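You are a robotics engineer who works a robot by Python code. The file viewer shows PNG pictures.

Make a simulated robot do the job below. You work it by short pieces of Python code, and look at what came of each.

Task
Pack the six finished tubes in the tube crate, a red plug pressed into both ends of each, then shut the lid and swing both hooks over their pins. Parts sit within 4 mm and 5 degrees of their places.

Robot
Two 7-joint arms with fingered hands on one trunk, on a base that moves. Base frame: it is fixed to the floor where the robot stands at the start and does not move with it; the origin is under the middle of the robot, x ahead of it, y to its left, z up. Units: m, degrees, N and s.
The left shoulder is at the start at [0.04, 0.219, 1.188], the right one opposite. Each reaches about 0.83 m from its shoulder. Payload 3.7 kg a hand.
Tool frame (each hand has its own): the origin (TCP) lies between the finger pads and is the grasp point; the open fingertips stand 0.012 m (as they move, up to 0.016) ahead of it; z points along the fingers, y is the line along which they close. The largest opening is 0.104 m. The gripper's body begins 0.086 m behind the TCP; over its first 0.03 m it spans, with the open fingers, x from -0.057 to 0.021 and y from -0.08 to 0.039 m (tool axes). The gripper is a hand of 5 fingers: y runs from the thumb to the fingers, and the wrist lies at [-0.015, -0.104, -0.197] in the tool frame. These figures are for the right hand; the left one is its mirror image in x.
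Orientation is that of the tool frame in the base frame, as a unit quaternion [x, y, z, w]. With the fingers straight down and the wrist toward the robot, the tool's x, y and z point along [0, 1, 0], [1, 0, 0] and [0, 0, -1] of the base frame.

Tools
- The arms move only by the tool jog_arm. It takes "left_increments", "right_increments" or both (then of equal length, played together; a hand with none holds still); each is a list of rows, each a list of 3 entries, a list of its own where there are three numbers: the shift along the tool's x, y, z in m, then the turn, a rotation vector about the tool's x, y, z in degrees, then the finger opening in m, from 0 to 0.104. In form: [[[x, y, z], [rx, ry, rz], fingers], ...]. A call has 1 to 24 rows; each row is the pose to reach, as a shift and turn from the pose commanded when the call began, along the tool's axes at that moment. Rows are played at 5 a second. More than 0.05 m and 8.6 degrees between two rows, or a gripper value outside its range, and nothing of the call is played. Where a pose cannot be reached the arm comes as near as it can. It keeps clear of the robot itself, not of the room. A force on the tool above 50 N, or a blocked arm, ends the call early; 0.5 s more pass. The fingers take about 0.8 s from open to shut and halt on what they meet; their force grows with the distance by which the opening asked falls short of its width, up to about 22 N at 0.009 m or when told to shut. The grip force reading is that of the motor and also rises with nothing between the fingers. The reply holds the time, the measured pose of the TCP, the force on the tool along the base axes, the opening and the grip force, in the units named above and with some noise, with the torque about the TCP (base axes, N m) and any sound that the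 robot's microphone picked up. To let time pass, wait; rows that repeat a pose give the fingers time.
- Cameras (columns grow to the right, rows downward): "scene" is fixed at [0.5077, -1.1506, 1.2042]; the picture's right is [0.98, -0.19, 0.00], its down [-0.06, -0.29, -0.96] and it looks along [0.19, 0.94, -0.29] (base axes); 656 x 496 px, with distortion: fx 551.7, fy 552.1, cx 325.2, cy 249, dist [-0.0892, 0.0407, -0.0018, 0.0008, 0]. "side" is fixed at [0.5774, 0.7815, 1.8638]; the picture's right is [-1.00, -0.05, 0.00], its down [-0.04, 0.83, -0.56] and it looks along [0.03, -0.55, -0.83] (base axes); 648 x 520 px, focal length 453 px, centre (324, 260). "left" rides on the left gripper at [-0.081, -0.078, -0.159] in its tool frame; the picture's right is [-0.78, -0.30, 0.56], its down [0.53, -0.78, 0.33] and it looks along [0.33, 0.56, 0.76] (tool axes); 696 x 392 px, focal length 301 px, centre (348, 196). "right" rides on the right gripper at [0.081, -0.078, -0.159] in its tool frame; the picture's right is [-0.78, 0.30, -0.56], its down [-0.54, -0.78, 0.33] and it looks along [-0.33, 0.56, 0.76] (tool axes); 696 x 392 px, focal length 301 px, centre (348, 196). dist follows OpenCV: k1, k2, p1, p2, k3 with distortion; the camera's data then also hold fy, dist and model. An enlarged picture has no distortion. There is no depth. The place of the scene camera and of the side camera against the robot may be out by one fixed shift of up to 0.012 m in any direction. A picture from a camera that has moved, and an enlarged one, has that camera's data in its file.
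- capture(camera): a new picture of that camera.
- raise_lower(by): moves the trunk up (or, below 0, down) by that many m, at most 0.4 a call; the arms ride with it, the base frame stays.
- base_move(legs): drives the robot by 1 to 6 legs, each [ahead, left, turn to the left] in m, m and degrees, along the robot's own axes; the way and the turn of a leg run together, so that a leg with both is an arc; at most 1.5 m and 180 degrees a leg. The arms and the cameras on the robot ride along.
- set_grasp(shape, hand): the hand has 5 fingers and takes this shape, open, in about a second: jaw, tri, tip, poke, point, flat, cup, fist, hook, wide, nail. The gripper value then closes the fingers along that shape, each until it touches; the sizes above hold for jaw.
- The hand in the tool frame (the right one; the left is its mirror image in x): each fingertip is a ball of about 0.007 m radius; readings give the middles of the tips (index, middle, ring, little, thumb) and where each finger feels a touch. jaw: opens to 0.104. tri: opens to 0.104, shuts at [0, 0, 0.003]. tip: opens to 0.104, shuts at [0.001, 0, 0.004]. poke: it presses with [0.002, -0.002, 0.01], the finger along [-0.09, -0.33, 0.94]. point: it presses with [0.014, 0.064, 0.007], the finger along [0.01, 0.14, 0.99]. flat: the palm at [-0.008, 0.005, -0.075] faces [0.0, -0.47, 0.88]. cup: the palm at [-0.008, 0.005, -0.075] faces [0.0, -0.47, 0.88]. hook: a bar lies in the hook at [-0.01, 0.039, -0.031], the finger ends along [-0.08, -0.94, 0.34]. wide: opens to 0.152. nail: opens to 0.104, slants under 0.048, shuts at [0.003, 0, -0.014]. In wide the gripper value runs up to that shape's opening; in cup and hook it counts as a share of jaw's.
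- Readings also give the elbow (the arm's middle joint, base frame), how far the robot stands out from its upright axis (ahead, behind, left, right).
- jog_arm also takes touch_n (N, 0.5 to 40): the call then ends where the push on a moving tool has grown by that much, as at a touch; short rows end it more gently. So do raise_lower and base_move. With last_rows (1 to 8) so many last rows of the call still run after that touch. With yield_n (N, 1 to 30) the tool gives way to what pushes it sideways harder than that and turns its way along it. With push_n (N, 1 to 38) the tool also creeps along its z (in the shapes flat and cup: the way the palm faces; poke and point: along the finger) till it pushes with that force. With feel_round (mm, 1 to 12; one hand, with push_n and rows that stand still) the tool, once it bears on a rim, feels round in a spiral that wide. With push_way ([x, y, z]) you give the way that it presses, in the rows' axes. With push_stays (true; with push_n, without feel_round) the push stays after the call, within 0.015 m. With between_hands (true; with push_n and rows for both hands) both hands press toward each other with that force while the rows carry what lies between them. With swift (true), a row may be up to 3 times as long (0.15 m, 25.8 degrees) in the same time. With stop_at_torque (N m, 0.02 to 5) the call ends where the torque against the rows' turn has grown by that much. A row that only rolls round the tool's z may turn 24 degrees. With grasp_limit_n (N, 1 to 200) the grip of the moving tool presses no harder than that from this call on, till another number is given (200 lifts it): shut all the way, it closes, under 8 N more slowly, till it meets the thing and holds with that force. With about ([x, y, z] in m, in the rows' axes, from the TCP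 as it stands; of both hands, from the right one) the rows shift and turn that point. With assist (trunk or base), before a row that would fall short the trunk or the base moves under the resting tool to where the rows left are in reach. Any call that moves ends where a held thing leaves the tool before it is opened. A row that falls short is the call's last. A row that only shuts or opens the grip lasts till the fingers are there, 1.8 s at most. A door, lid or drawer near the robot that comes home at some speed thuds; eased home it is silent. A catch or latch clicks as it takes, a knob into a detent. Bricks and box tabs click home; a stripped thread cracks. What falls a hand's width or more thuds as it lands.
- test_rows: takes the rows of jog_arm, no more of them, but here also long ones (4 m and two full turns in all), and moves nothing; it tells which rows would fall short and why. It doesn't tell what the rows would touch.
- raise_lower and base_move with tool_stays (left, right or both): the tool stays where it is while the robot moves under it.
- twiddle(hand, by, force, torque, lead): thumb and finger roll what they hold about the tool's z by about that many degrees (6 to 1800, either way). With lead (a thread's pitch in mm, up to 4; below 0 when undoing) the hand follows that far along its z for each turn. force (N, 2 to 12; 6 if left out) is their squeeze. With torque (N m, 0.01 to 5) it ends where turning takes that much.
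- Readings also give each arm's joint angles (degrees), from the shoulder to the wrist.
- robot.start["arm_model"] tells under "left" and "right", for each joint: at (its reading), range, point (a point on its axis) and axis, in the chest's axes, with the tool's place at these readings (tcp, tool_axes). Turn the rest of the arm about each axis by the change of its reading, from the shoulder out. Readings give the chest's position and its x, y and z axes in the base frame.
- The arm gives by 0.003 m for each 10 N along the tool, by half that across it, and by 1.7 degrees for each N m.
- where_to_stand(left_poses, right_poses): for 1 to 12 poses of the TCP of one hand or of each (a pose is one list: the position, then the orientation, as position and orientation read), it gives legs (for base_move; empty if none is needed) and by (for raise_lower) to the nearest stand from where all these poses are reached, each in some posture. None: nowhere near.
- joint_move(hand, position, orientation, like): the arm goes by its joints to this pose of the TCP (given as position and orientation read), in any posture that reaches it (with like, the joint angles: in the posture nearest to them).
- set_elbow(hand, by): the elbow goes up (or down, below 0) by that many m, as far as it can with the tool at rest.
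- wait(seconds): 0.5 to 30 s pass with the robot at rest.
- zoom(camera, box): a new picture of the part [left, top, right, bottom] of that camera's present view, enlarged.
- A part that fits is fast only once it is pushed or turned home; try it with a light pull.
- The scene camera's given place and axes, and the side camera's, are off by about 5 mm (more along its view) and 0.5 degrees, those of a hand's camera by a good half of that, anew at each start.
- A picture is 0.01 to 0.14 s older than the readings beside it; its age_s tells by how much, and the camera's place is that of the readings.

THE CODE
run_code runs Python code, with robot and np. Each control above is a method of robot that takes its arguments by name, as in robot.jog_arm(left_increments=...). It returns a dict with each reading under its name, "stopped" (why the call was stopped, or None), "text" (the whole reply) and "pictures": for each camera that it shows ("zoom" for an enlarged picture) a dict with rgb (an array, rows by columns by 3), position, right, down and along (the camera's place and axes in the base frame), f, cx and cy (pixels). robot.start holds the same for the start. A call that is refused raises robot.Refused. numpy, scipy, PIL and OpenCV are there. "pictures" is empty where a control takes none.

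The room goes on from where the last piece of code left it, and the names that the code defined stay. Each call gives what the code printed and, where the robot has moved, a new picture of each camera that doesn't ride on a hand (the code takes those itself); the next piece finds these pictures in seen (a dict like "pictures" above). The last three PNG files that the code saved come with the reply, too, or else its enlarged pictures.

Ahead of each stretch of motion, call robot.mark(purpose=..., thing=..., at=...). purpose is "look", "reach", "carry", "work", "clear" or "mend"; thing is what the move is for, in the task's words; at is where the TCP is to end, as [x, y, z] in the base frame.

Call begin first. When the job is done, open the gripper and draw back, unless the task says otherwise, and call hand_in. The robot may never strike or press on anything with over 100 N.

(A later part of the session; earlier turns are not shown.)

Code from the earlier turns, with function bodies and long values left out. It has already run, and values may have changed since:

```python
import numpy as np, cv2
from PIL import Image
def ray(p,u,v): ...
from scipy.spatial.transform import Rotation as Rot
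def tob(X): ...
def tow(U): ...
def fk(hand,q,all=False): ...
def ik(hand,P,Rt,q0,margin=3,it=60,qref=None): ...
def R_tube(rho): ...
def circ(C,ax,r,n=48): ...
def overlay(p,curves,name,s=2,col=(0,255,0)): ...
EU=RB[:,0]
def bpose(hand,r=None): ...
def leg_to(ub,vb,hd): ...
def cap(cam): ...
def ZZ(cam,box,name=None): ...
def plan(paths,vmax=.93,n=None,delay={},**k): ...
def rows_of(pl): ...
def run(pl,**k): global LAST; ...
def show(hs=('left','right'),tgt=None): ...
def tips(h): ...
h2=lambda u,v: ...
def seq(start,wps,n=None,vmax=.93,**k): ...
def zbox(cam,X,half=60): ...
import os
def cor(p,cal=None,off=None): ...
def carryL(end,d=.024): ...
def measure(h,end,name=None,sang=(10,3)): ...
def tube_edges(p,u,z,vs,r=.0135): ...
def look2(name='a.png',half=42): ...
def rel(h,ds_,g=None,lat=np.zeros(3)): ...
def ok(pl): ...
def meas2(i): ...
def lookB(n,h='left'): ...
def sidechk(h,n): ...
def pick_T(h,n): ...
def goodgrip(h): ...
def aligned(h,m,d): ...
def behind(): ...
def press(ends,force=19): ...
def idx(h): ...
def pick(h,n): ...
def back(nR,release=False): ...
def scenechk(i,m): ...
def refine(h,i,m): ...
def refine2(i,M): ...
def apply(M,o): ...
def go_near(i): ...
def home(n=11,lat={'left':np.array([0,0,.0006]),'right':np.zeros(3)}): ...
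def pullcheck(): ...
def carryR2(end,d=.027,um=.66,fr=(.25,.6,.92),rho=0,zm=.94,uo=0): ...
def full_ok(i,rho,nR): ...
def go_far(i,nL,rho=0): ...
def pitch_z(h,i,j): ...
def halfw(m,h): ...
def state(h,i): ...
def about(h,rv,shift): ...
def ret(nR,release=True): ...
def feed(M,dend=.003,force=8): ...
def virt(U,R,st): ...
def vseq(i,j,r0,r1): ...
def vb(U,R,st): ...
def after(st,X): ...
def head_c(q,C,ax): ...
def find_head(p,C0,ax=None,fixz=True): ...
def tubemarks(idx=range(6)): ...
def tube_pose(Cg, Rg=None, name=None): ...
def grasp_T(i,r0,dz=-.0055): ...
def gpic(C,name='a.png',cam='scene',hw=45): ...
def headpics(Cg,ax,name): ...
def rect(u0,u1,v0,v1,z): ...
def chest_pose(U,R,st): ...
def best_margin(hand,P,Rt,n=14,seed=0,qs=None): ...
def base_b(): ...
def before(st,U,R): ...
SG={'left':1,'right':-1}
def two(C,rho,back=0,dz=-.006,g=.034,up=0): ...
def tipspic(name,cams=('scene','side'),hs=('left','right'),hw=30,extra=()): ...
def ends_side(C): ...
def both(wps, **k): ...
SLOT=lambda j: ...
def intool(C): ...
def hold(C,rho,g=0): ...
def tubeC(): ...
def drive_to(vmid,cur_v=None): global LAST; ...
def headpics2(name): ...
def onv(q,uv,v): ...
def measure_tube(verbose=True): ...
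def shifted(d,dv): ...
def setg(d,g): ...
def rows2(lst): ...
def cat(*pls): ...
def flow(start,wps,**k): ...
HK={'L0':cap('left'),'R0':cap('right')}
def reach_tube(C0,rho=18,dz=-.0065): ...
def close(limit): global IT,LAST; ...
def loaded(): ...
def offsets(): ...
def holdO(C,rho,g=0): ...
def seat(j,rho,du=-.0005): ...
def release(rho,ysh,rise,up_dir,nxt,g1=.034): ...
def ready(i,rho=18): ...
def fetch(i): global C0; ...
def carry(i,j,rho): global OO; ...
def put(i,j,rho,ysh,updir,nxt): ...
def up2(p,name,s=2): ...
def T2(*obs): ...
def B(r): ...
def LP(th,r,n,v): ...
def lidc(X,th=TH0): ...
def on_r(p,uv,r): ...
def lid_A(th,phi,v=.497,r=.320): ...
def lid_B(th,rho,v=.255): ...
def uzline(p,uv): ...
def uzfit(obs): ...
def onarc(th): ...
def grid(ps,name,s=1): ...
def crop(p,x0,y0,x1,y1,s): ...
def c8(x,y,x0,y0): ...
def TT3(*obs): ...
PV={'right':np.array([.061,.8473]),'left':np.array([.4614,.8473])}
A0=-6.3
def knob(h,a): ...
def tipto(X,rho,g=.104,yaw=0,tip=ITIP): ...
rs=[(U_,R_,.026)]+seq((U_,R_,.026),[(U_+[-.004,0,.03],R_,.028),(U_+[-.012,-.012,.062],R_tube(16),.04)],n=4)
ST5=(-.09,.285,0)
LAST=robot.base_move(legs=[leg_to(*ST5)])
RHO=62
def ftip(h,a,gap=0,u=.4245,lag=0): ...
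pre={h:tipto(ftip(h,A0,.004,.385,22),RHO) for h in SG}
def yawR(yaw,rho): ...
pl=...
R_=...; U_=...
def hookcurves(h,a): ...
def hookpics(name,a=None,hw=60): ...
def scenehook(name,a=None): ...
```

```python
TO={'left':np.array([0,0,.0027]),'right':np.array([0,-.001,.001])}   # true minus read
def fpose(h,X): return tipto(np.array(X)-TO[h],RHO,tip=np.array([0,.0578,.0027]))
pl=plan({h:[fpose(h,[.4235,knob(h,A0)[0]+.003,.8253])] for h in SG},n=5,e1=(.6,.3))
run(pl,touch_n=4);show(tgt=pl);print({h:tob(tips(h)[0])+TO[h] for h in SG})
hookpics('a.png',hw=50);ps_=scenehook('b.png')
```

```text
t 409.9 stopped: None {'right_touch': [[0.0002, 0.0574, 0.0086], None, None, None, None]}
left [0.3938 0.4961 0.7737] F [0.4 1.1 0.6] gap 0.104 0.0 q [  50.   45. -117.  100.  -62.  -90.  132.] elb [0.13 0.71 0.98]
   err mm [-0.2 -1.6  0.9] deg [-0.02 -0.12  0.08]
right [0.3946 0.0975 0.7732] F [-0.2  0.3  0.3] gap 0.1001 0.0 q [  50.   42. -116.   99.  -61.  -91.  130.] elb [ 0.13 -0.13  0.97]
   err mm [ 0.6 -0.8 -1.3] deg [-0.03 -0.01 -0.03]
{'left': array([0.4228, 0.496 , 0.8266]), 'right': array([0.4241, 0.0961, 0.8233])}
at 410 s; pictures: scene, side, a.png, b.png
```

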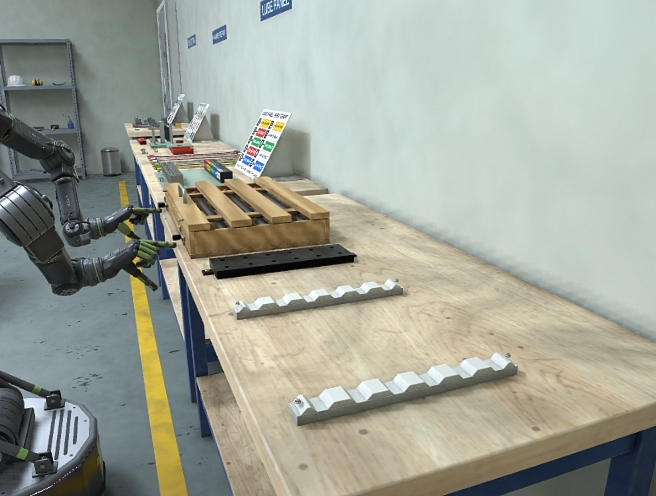

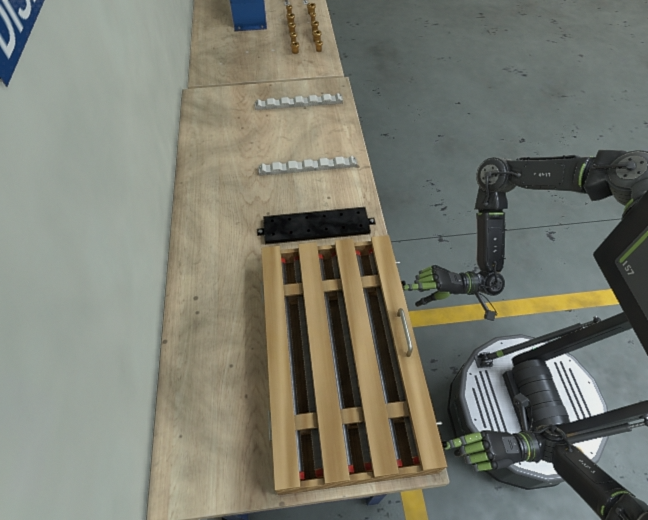

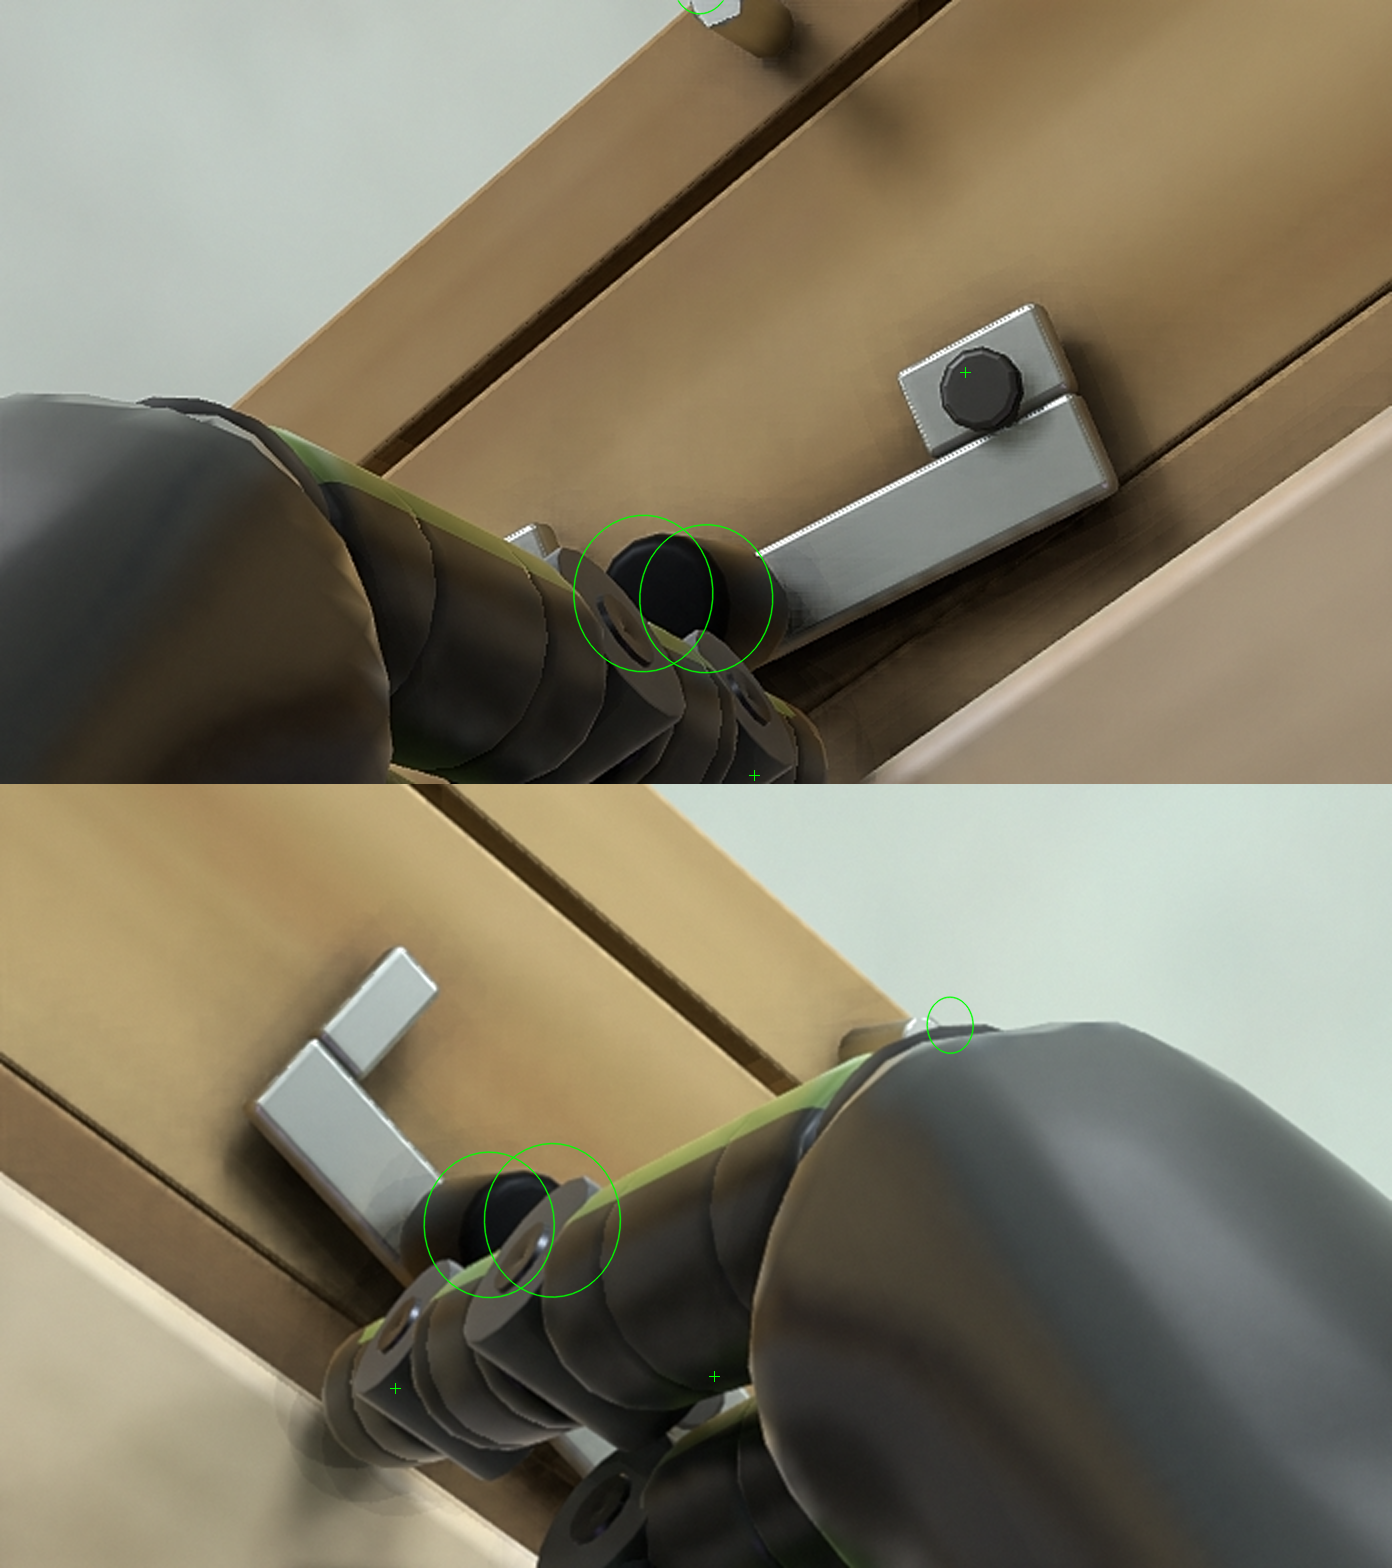

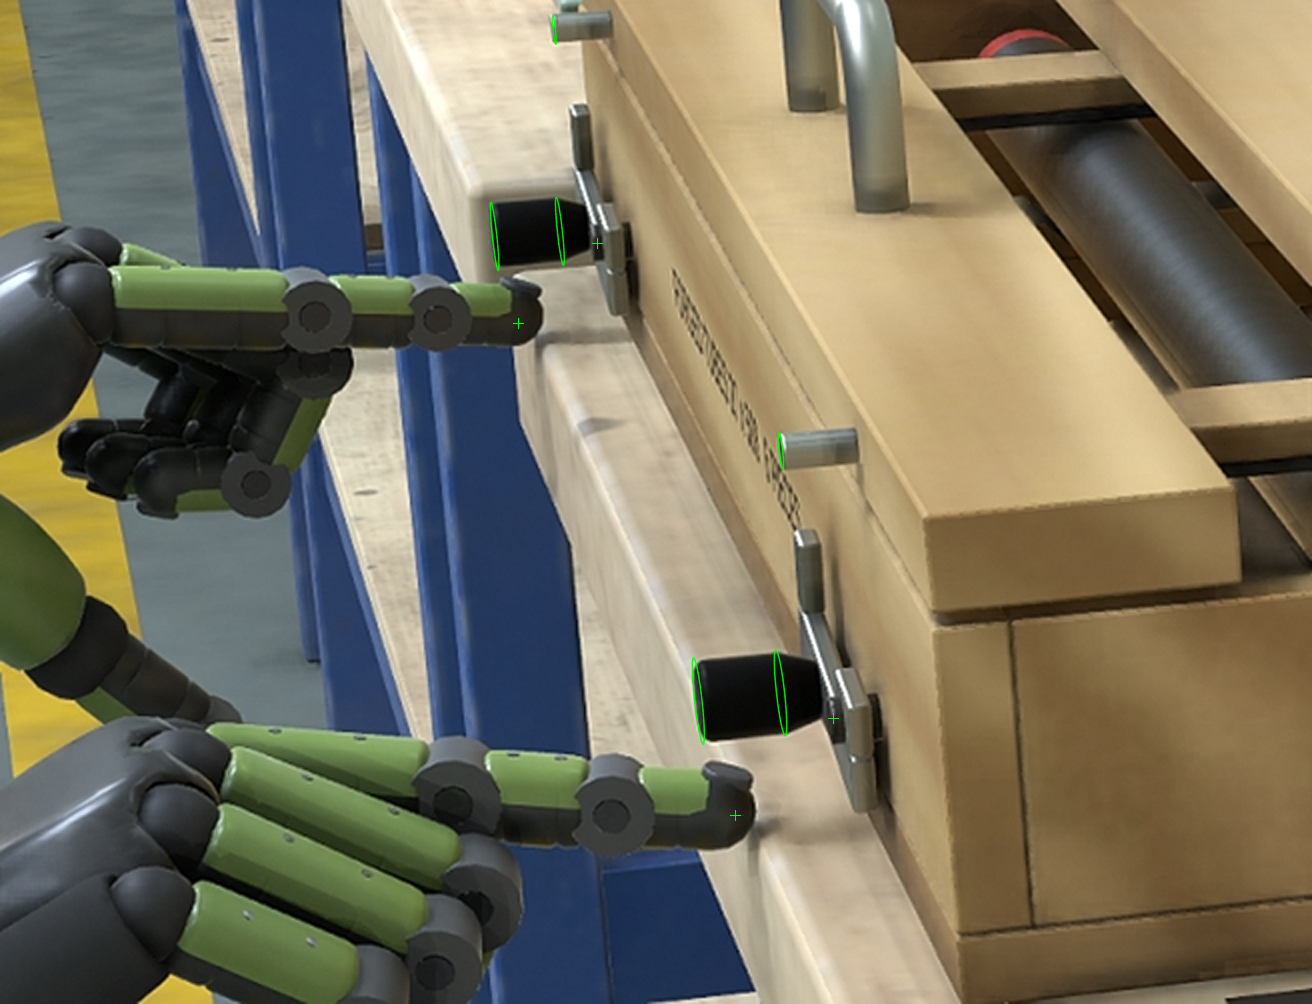

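```python
TO={'left':np.array([0,.0004,.0022]),'right':np.array([0,-.0015,.002])}
def fpush(h,a,u=.4285):
    s=np.clip((a-A0)/80,0,1);k=knob(h,a);d=np.radians(a-90+14*(1-s)+4*s);dist=.0148-.001*s
    return fpose(h,[u,*(k+dist*np.array([np.cos(d),np.sin(d)]))])
angs=[-4,3,12,22,32,42,52,60,66]
pl={h:[fpush(h,a,u) for a,u in zip(angs,[.4245,.4265,.428]+[.4285]*6)] for h in SG}
robot.mark(purpose='work',thing='both hooks (swing them over their pins)',at=list(map(float,tow(fpush('left',75)[0]))))
if ok(pl):
    run(pl,touch_n=8);show(tgt=pl);print({h:(tob(tips(h)[0])+TO[h],LAST[h+'_fingertips'][0]) for h in SG})
    hookpics('a.png',66,hw=66);ps_=scenehook('b.png',66)
```

```text
9 ['every row is in reach']
t 412.7 stopped: None {'left_touch': [[-0.007, 0.0574, -0.0054], None, None, None, None], 'right_touch': [[-0.0044, 0.0599, 0.0022], None, None, None, None]}
left [0.3997 0.4888 0.8233] F [0.1 1.5 1.3] gap 0.1039 0.2 q [  56.   48. -116.  109.  -59.  -89.  126.] elb [0.13 0.73 1.  ]
   err mm [0.7 1.1 1.9] deg [-0.18  0.07  0.07]
right [0.3981 0.0899 0.8234] F [-0.5  1.  -0.3] gap 0.1036 0.1 q [  55.   48. -116.  109.  -59.  -90.  125.] elb [ 0.13 -0.15  1.  ]
   err mm [-0.9  0.7  1.8] deg [-0.08 -0.05  0.05]
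{'left': (array([0.4299, 0.4893, 0.8772]), [-0.0001, 0.0598, 0.0023]), 'right': (array([0.4269, 0.0892, 0.8752]), [0.0007, 0.0575, 0.0022])}
at 413 s; pictures: scene, side, a.png, b.png
```

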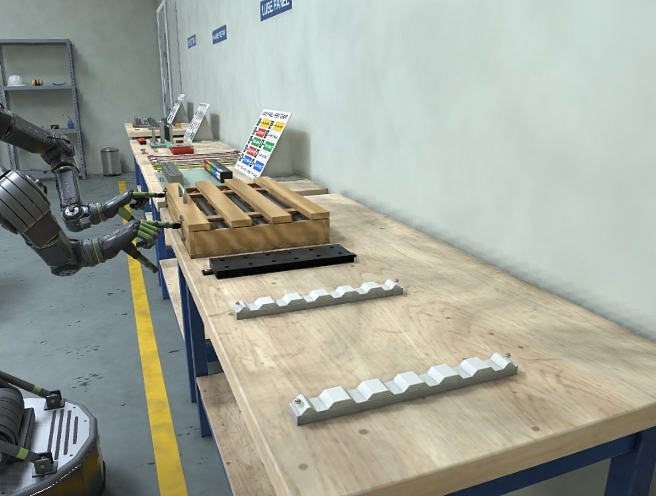

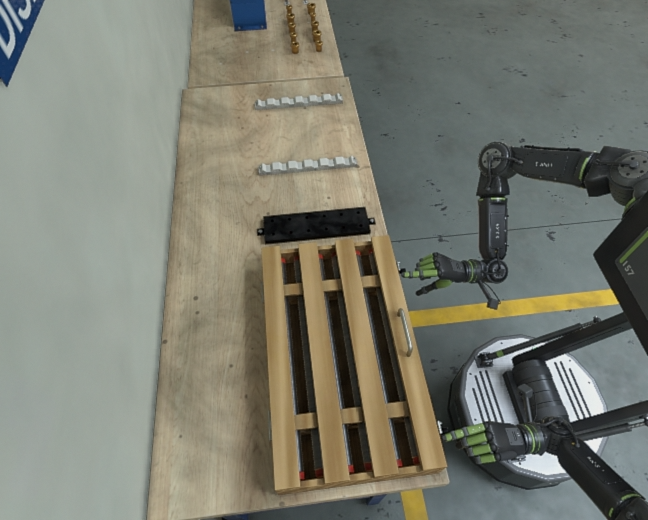

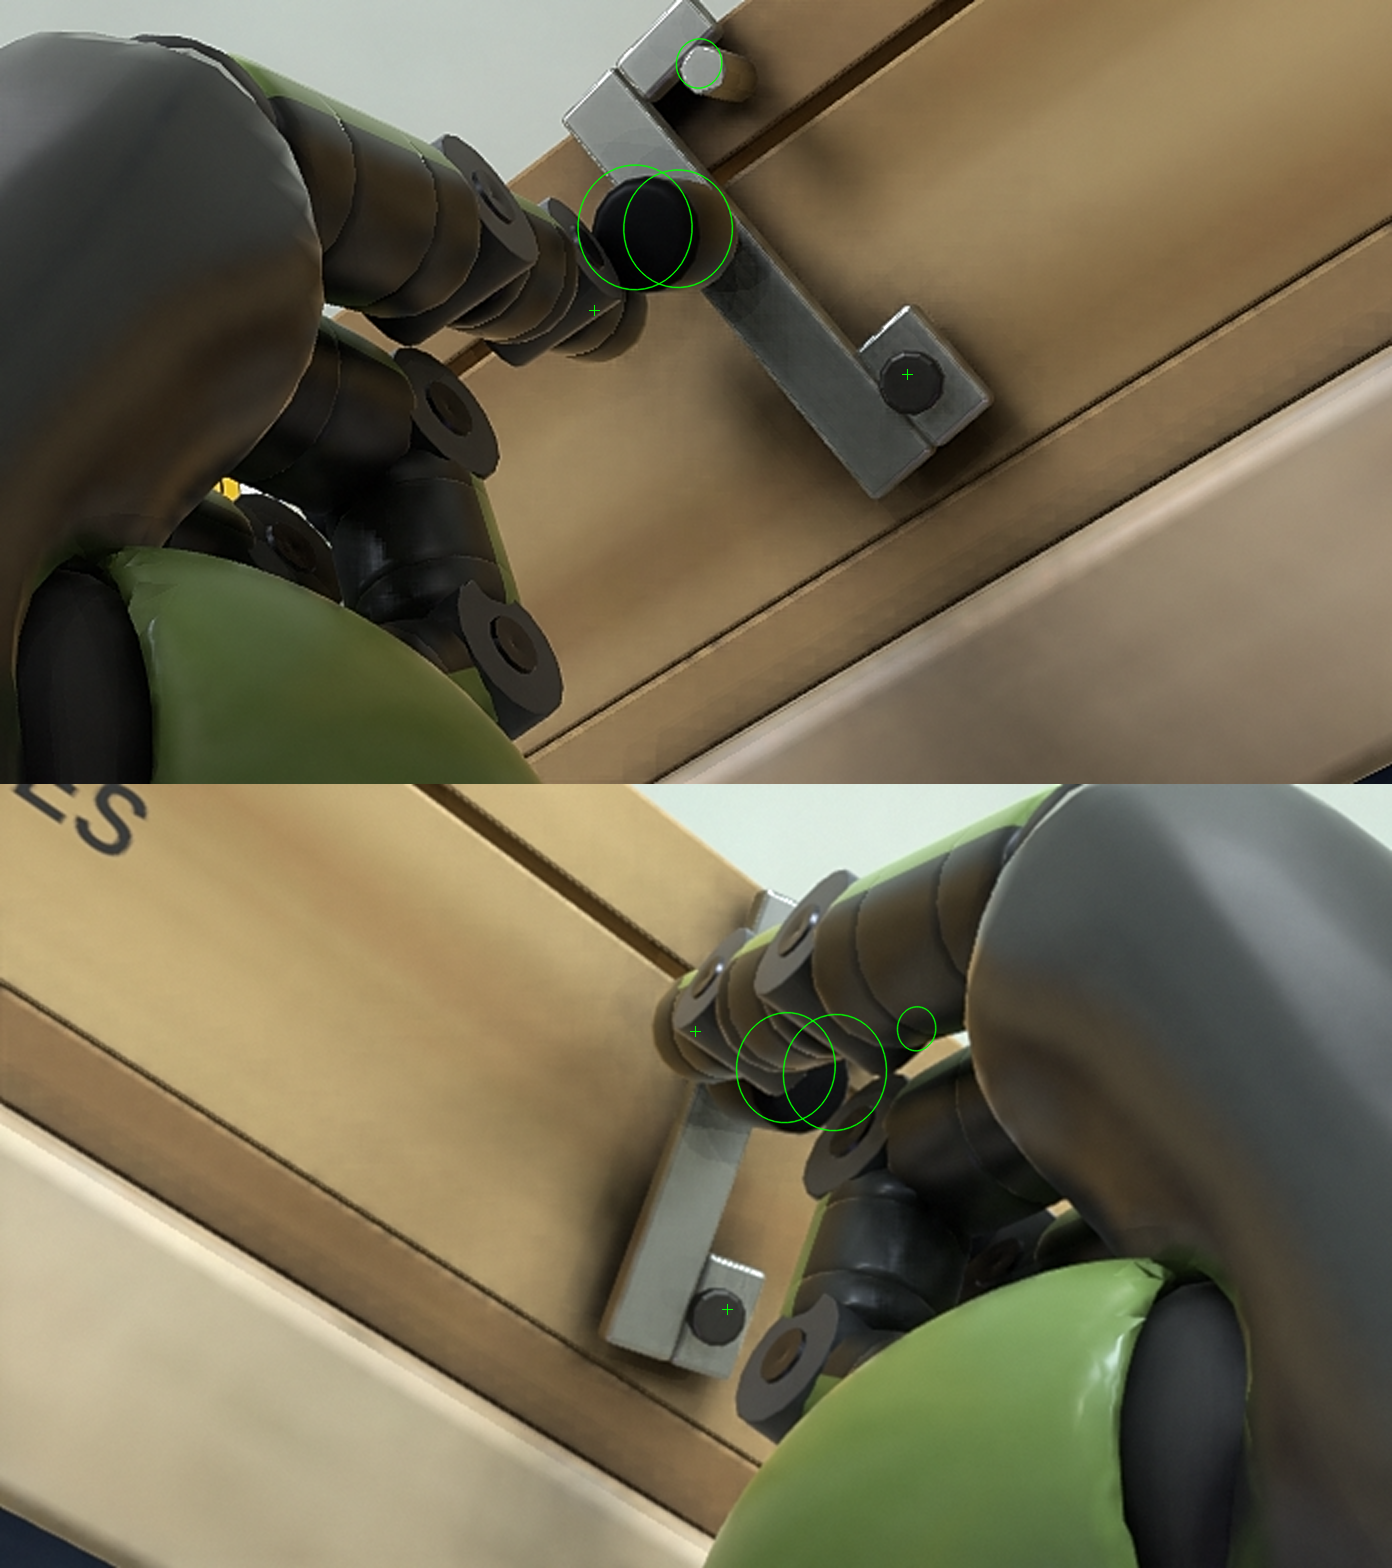

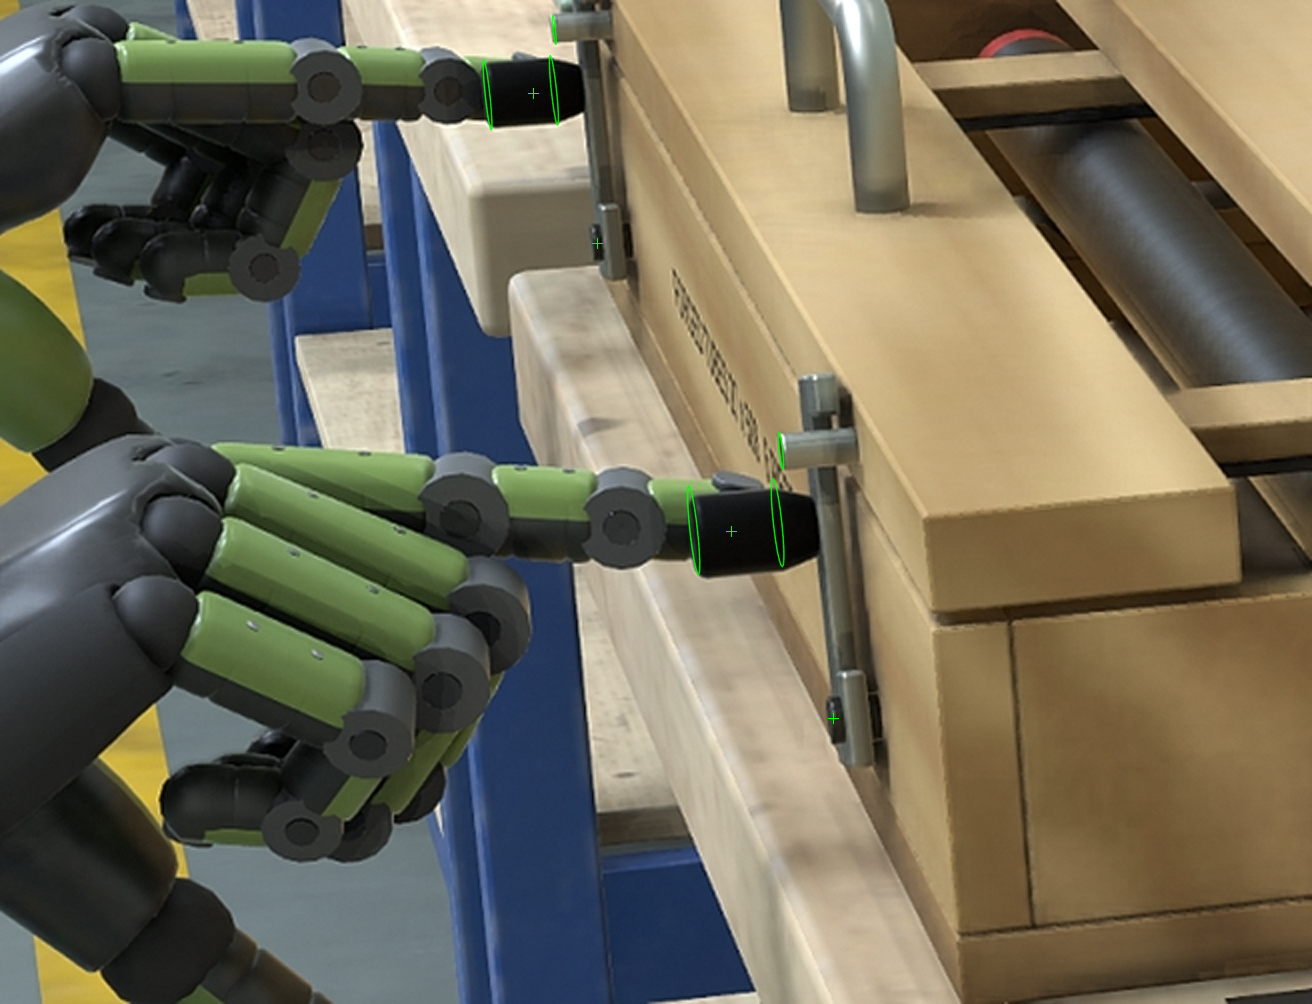

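```python
dv={'left':-.008,'right':-.0105}
pl={h:[(bpose(h)[0]+np.array([0,dv[h]*s,.0003*s]),bpose(h)[1],.104) for s in (.3,.6,.85,1)] for h in SG}
run(pl,touch_n=9);show(tgt=pl);print({h:(tob(tips(h)[0])+TO[h],LAST[h+'_fingertips'][0]) for h in SG})
hookpics('a.png',74,hw=70);ps_=scenehook('b.png',74)
```

```text
t 414.2 stopped: None {'left_touch': [[-0.0062, 0.0565, -0.0037], None, None, None, None], 'right_touch': [[-0.0056, 0.0617, 0.001], None, None, None, None]}
left [0.3986 0.4812 0.8222] F [-0.3  1.6 -0.4] gap 0.1001 0.0 q [  55.   47. -115.  109.  -58.  -90.  125.] elb [0.14 0.73 1.  ]
   err mm [-1.1  0.4 -1.4] deg [-0.01  0.07  0.18]
right [0.3984 0.0808 0.8221] F [-0.2  2.5 -2.1] gap 0.1039 0.1 q [  55.   49. -116.  109.  -59.  -88.  126.] elb [ 0.13 -0.16  1.  ]
   err mm [ 0.3  1.4 -1.6] deg [-0.11  0.19  0.21]
{'left': (array([0.427 , 0.4814, 0.8697]), [-0.0005, 0.0533, 0.0037]), 'right': (array([0.4273, 0.081 , 0.8744]), [0.0014, 0.058, 0.0017])}
at 414 s; pictures: scene, side, a.png, b.png
```

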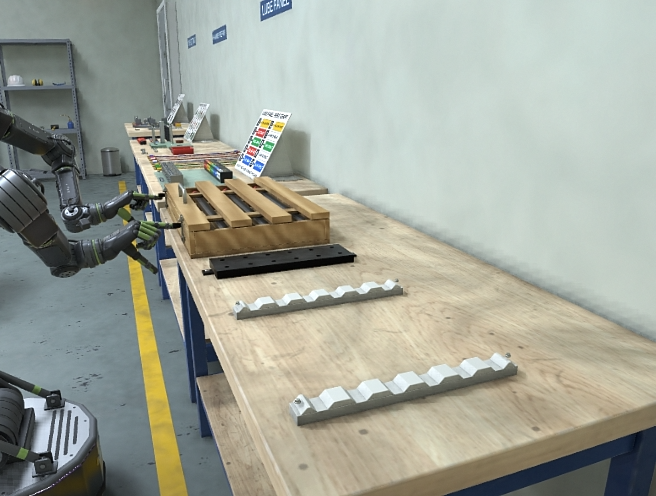

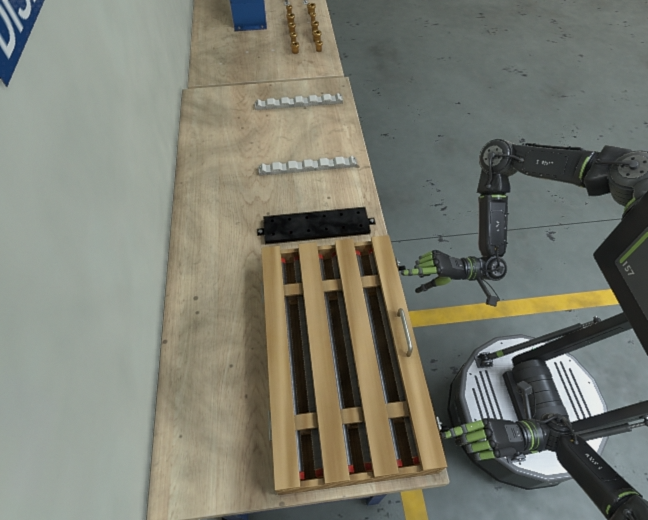

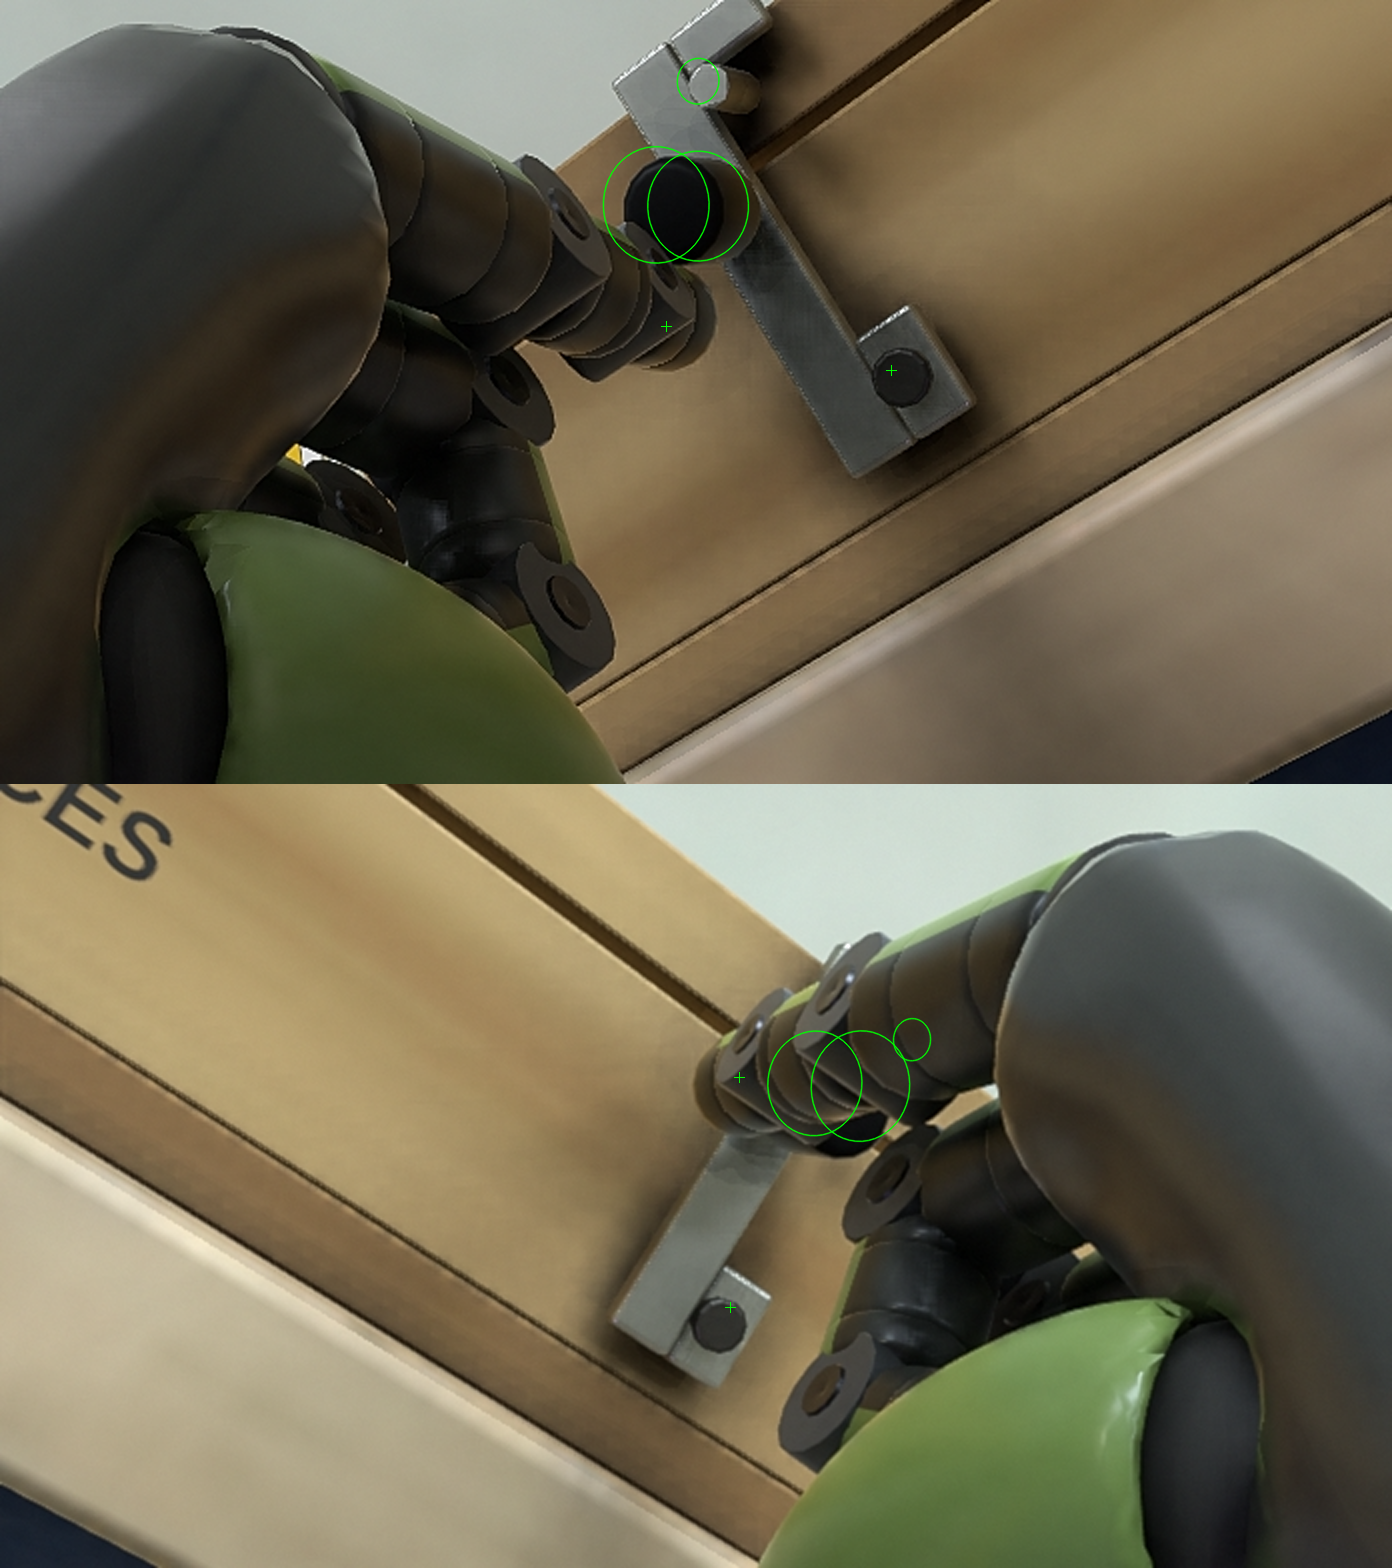

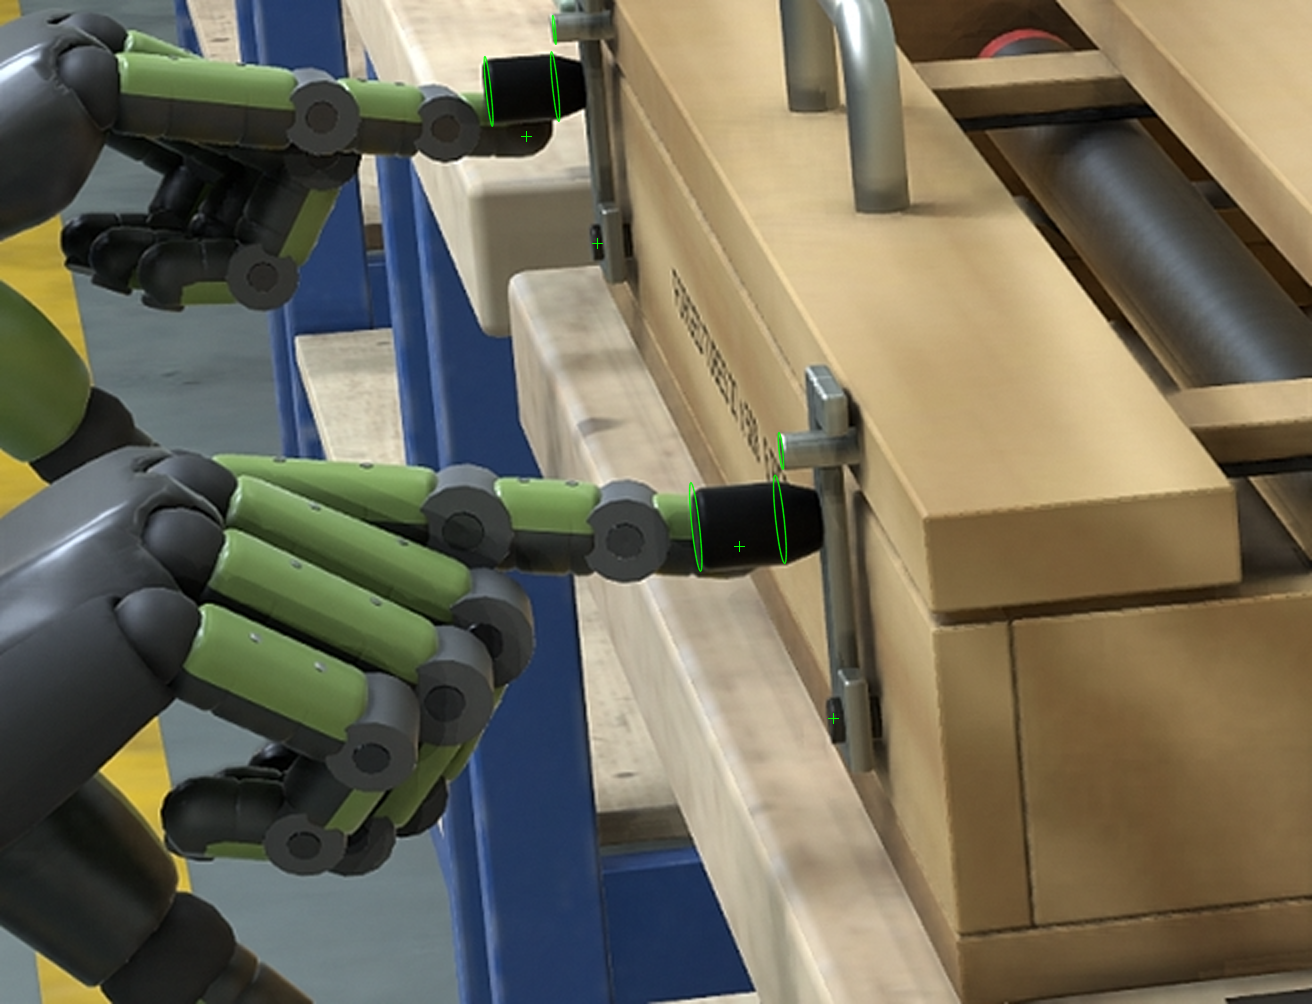

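```python
def onu(p,uv,u):
    o,d=ray(cor(p),*h2(*uv));o=tob(o);d=tob(d);return o+d*(u-o[0])/d[0]
def armang(p,a,b):
    A,Bb=onu(p,a,.4395),onu(p,b,.4395);d=Bb-A;return round(np.degrees(np.arctan2(d[2],d[1])),1),A,Bb
print('left',armang(HK['zleft'],(853,475),(613,85)),armang(HK['zleft'],(860,350),(710,115)),'level',armang(HK['zleft'],(1380,205),(600,693)))
print('right',armang(HK['zright'],(616,535),(728,353)),armang(HK['zright'],(723,482),(785,375)),'level',armang(HK['zright'],(730,675),(10,203)))
```

```text
left (np.float64(90.2), array([0.4395, 0.4742, 0.8384]), array([0.4395, 0.474 , 0.9021])) (np.float64(89.5), array([0.4395, 0.464 , 0.852 ]), array([0.4395, 0.4644, 0.8903])) level (np.float64(-0.0), array([0.4395, 0.3997, 0.8317]), array([0.4395, 0.5247, 0.8316]))
right (np.float64(89.5), array([0.4395, 0.0742, 0.8371]), array([0.4395, 0.0744, 0.8673])) (np.float64(88.2), array([0.4395, 0.0646, 0.8517]), array([0.4395, 0.0652, 0.8696])) level (np.float64(0.6), array([0.4395, 0.0478, 0.8293]), array([0.4395, 0.164 , 0.8304]))
at 414 s; pictures: none, as the robot has not moved
```

```python
wp={h:[(bpose(h)[0]+[-.006,.005,0],bpose(h)[1],.104),(bpose(h)[0]+[-.04,.010,0],bpose(h)[1],.104),(bpose(h)[0]+[-.11,.012 if h=='left' else .004,-.005],bpose(h)[1],.104)] for h in SG}
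pl=plan(wp,e0=(.13,.35,.7),vmax=.8)
robot.mark(purpose='clear',thing='both hooks',at=list(map(float,tow(wp['left'][-1][0]))))
if ok(pl):
    run(pl);show(tgt=pl)
    ims=[]
    for h in SG:
        p=ZZ(h,zbox(h,tow([.435,PV[h][0]+.005,.868]),42));HK['f'+h]=p;ims.append(cv2.resize(np.asarray(p['rgb']).astype(np.uint8),None,fx=1.6,fy=1.6,interpolation=cv2.INTER_CUBIC))
    m=min(i.shape[1] for i in ims);Image.fromarray(np.concatenate([i[:,:m] for i in ims],0)).save('a.png')
    up2(ZZ('scene',[150,160,350,270]),'b.png');up2(ZZ('side',[245,225,465,505]),'c.png')
```

```text
6 ['every row is in reach']
t 416.0 stopped: None {}
left [0.2885 0.4922 0.8184] F [-0.7 -0.1  0.1] gap 0.0984 0.2 q [  41.   54. -116.  120.  -74.  -98.  119.] elb [0.07 0.75 0.98]
   err mm [-0.1 -1.   1.2] deg [ 0.15 -0.08 -0.1 ]
right [0.2877 0.0829 0.818 ] F [-0.5  0.5 -0.6] gap 0.0986 0.0 q [  41.   54. -116.  120.  -74.  -99.  119.] elb [ 0.08 -0.18  0.98]
   err mm [-0.7 -1.9  0.9] deg [ 0.26 -0.27 -0.31]
at 416 s; pictures: scene, side, a.png, b.png, c.png
```

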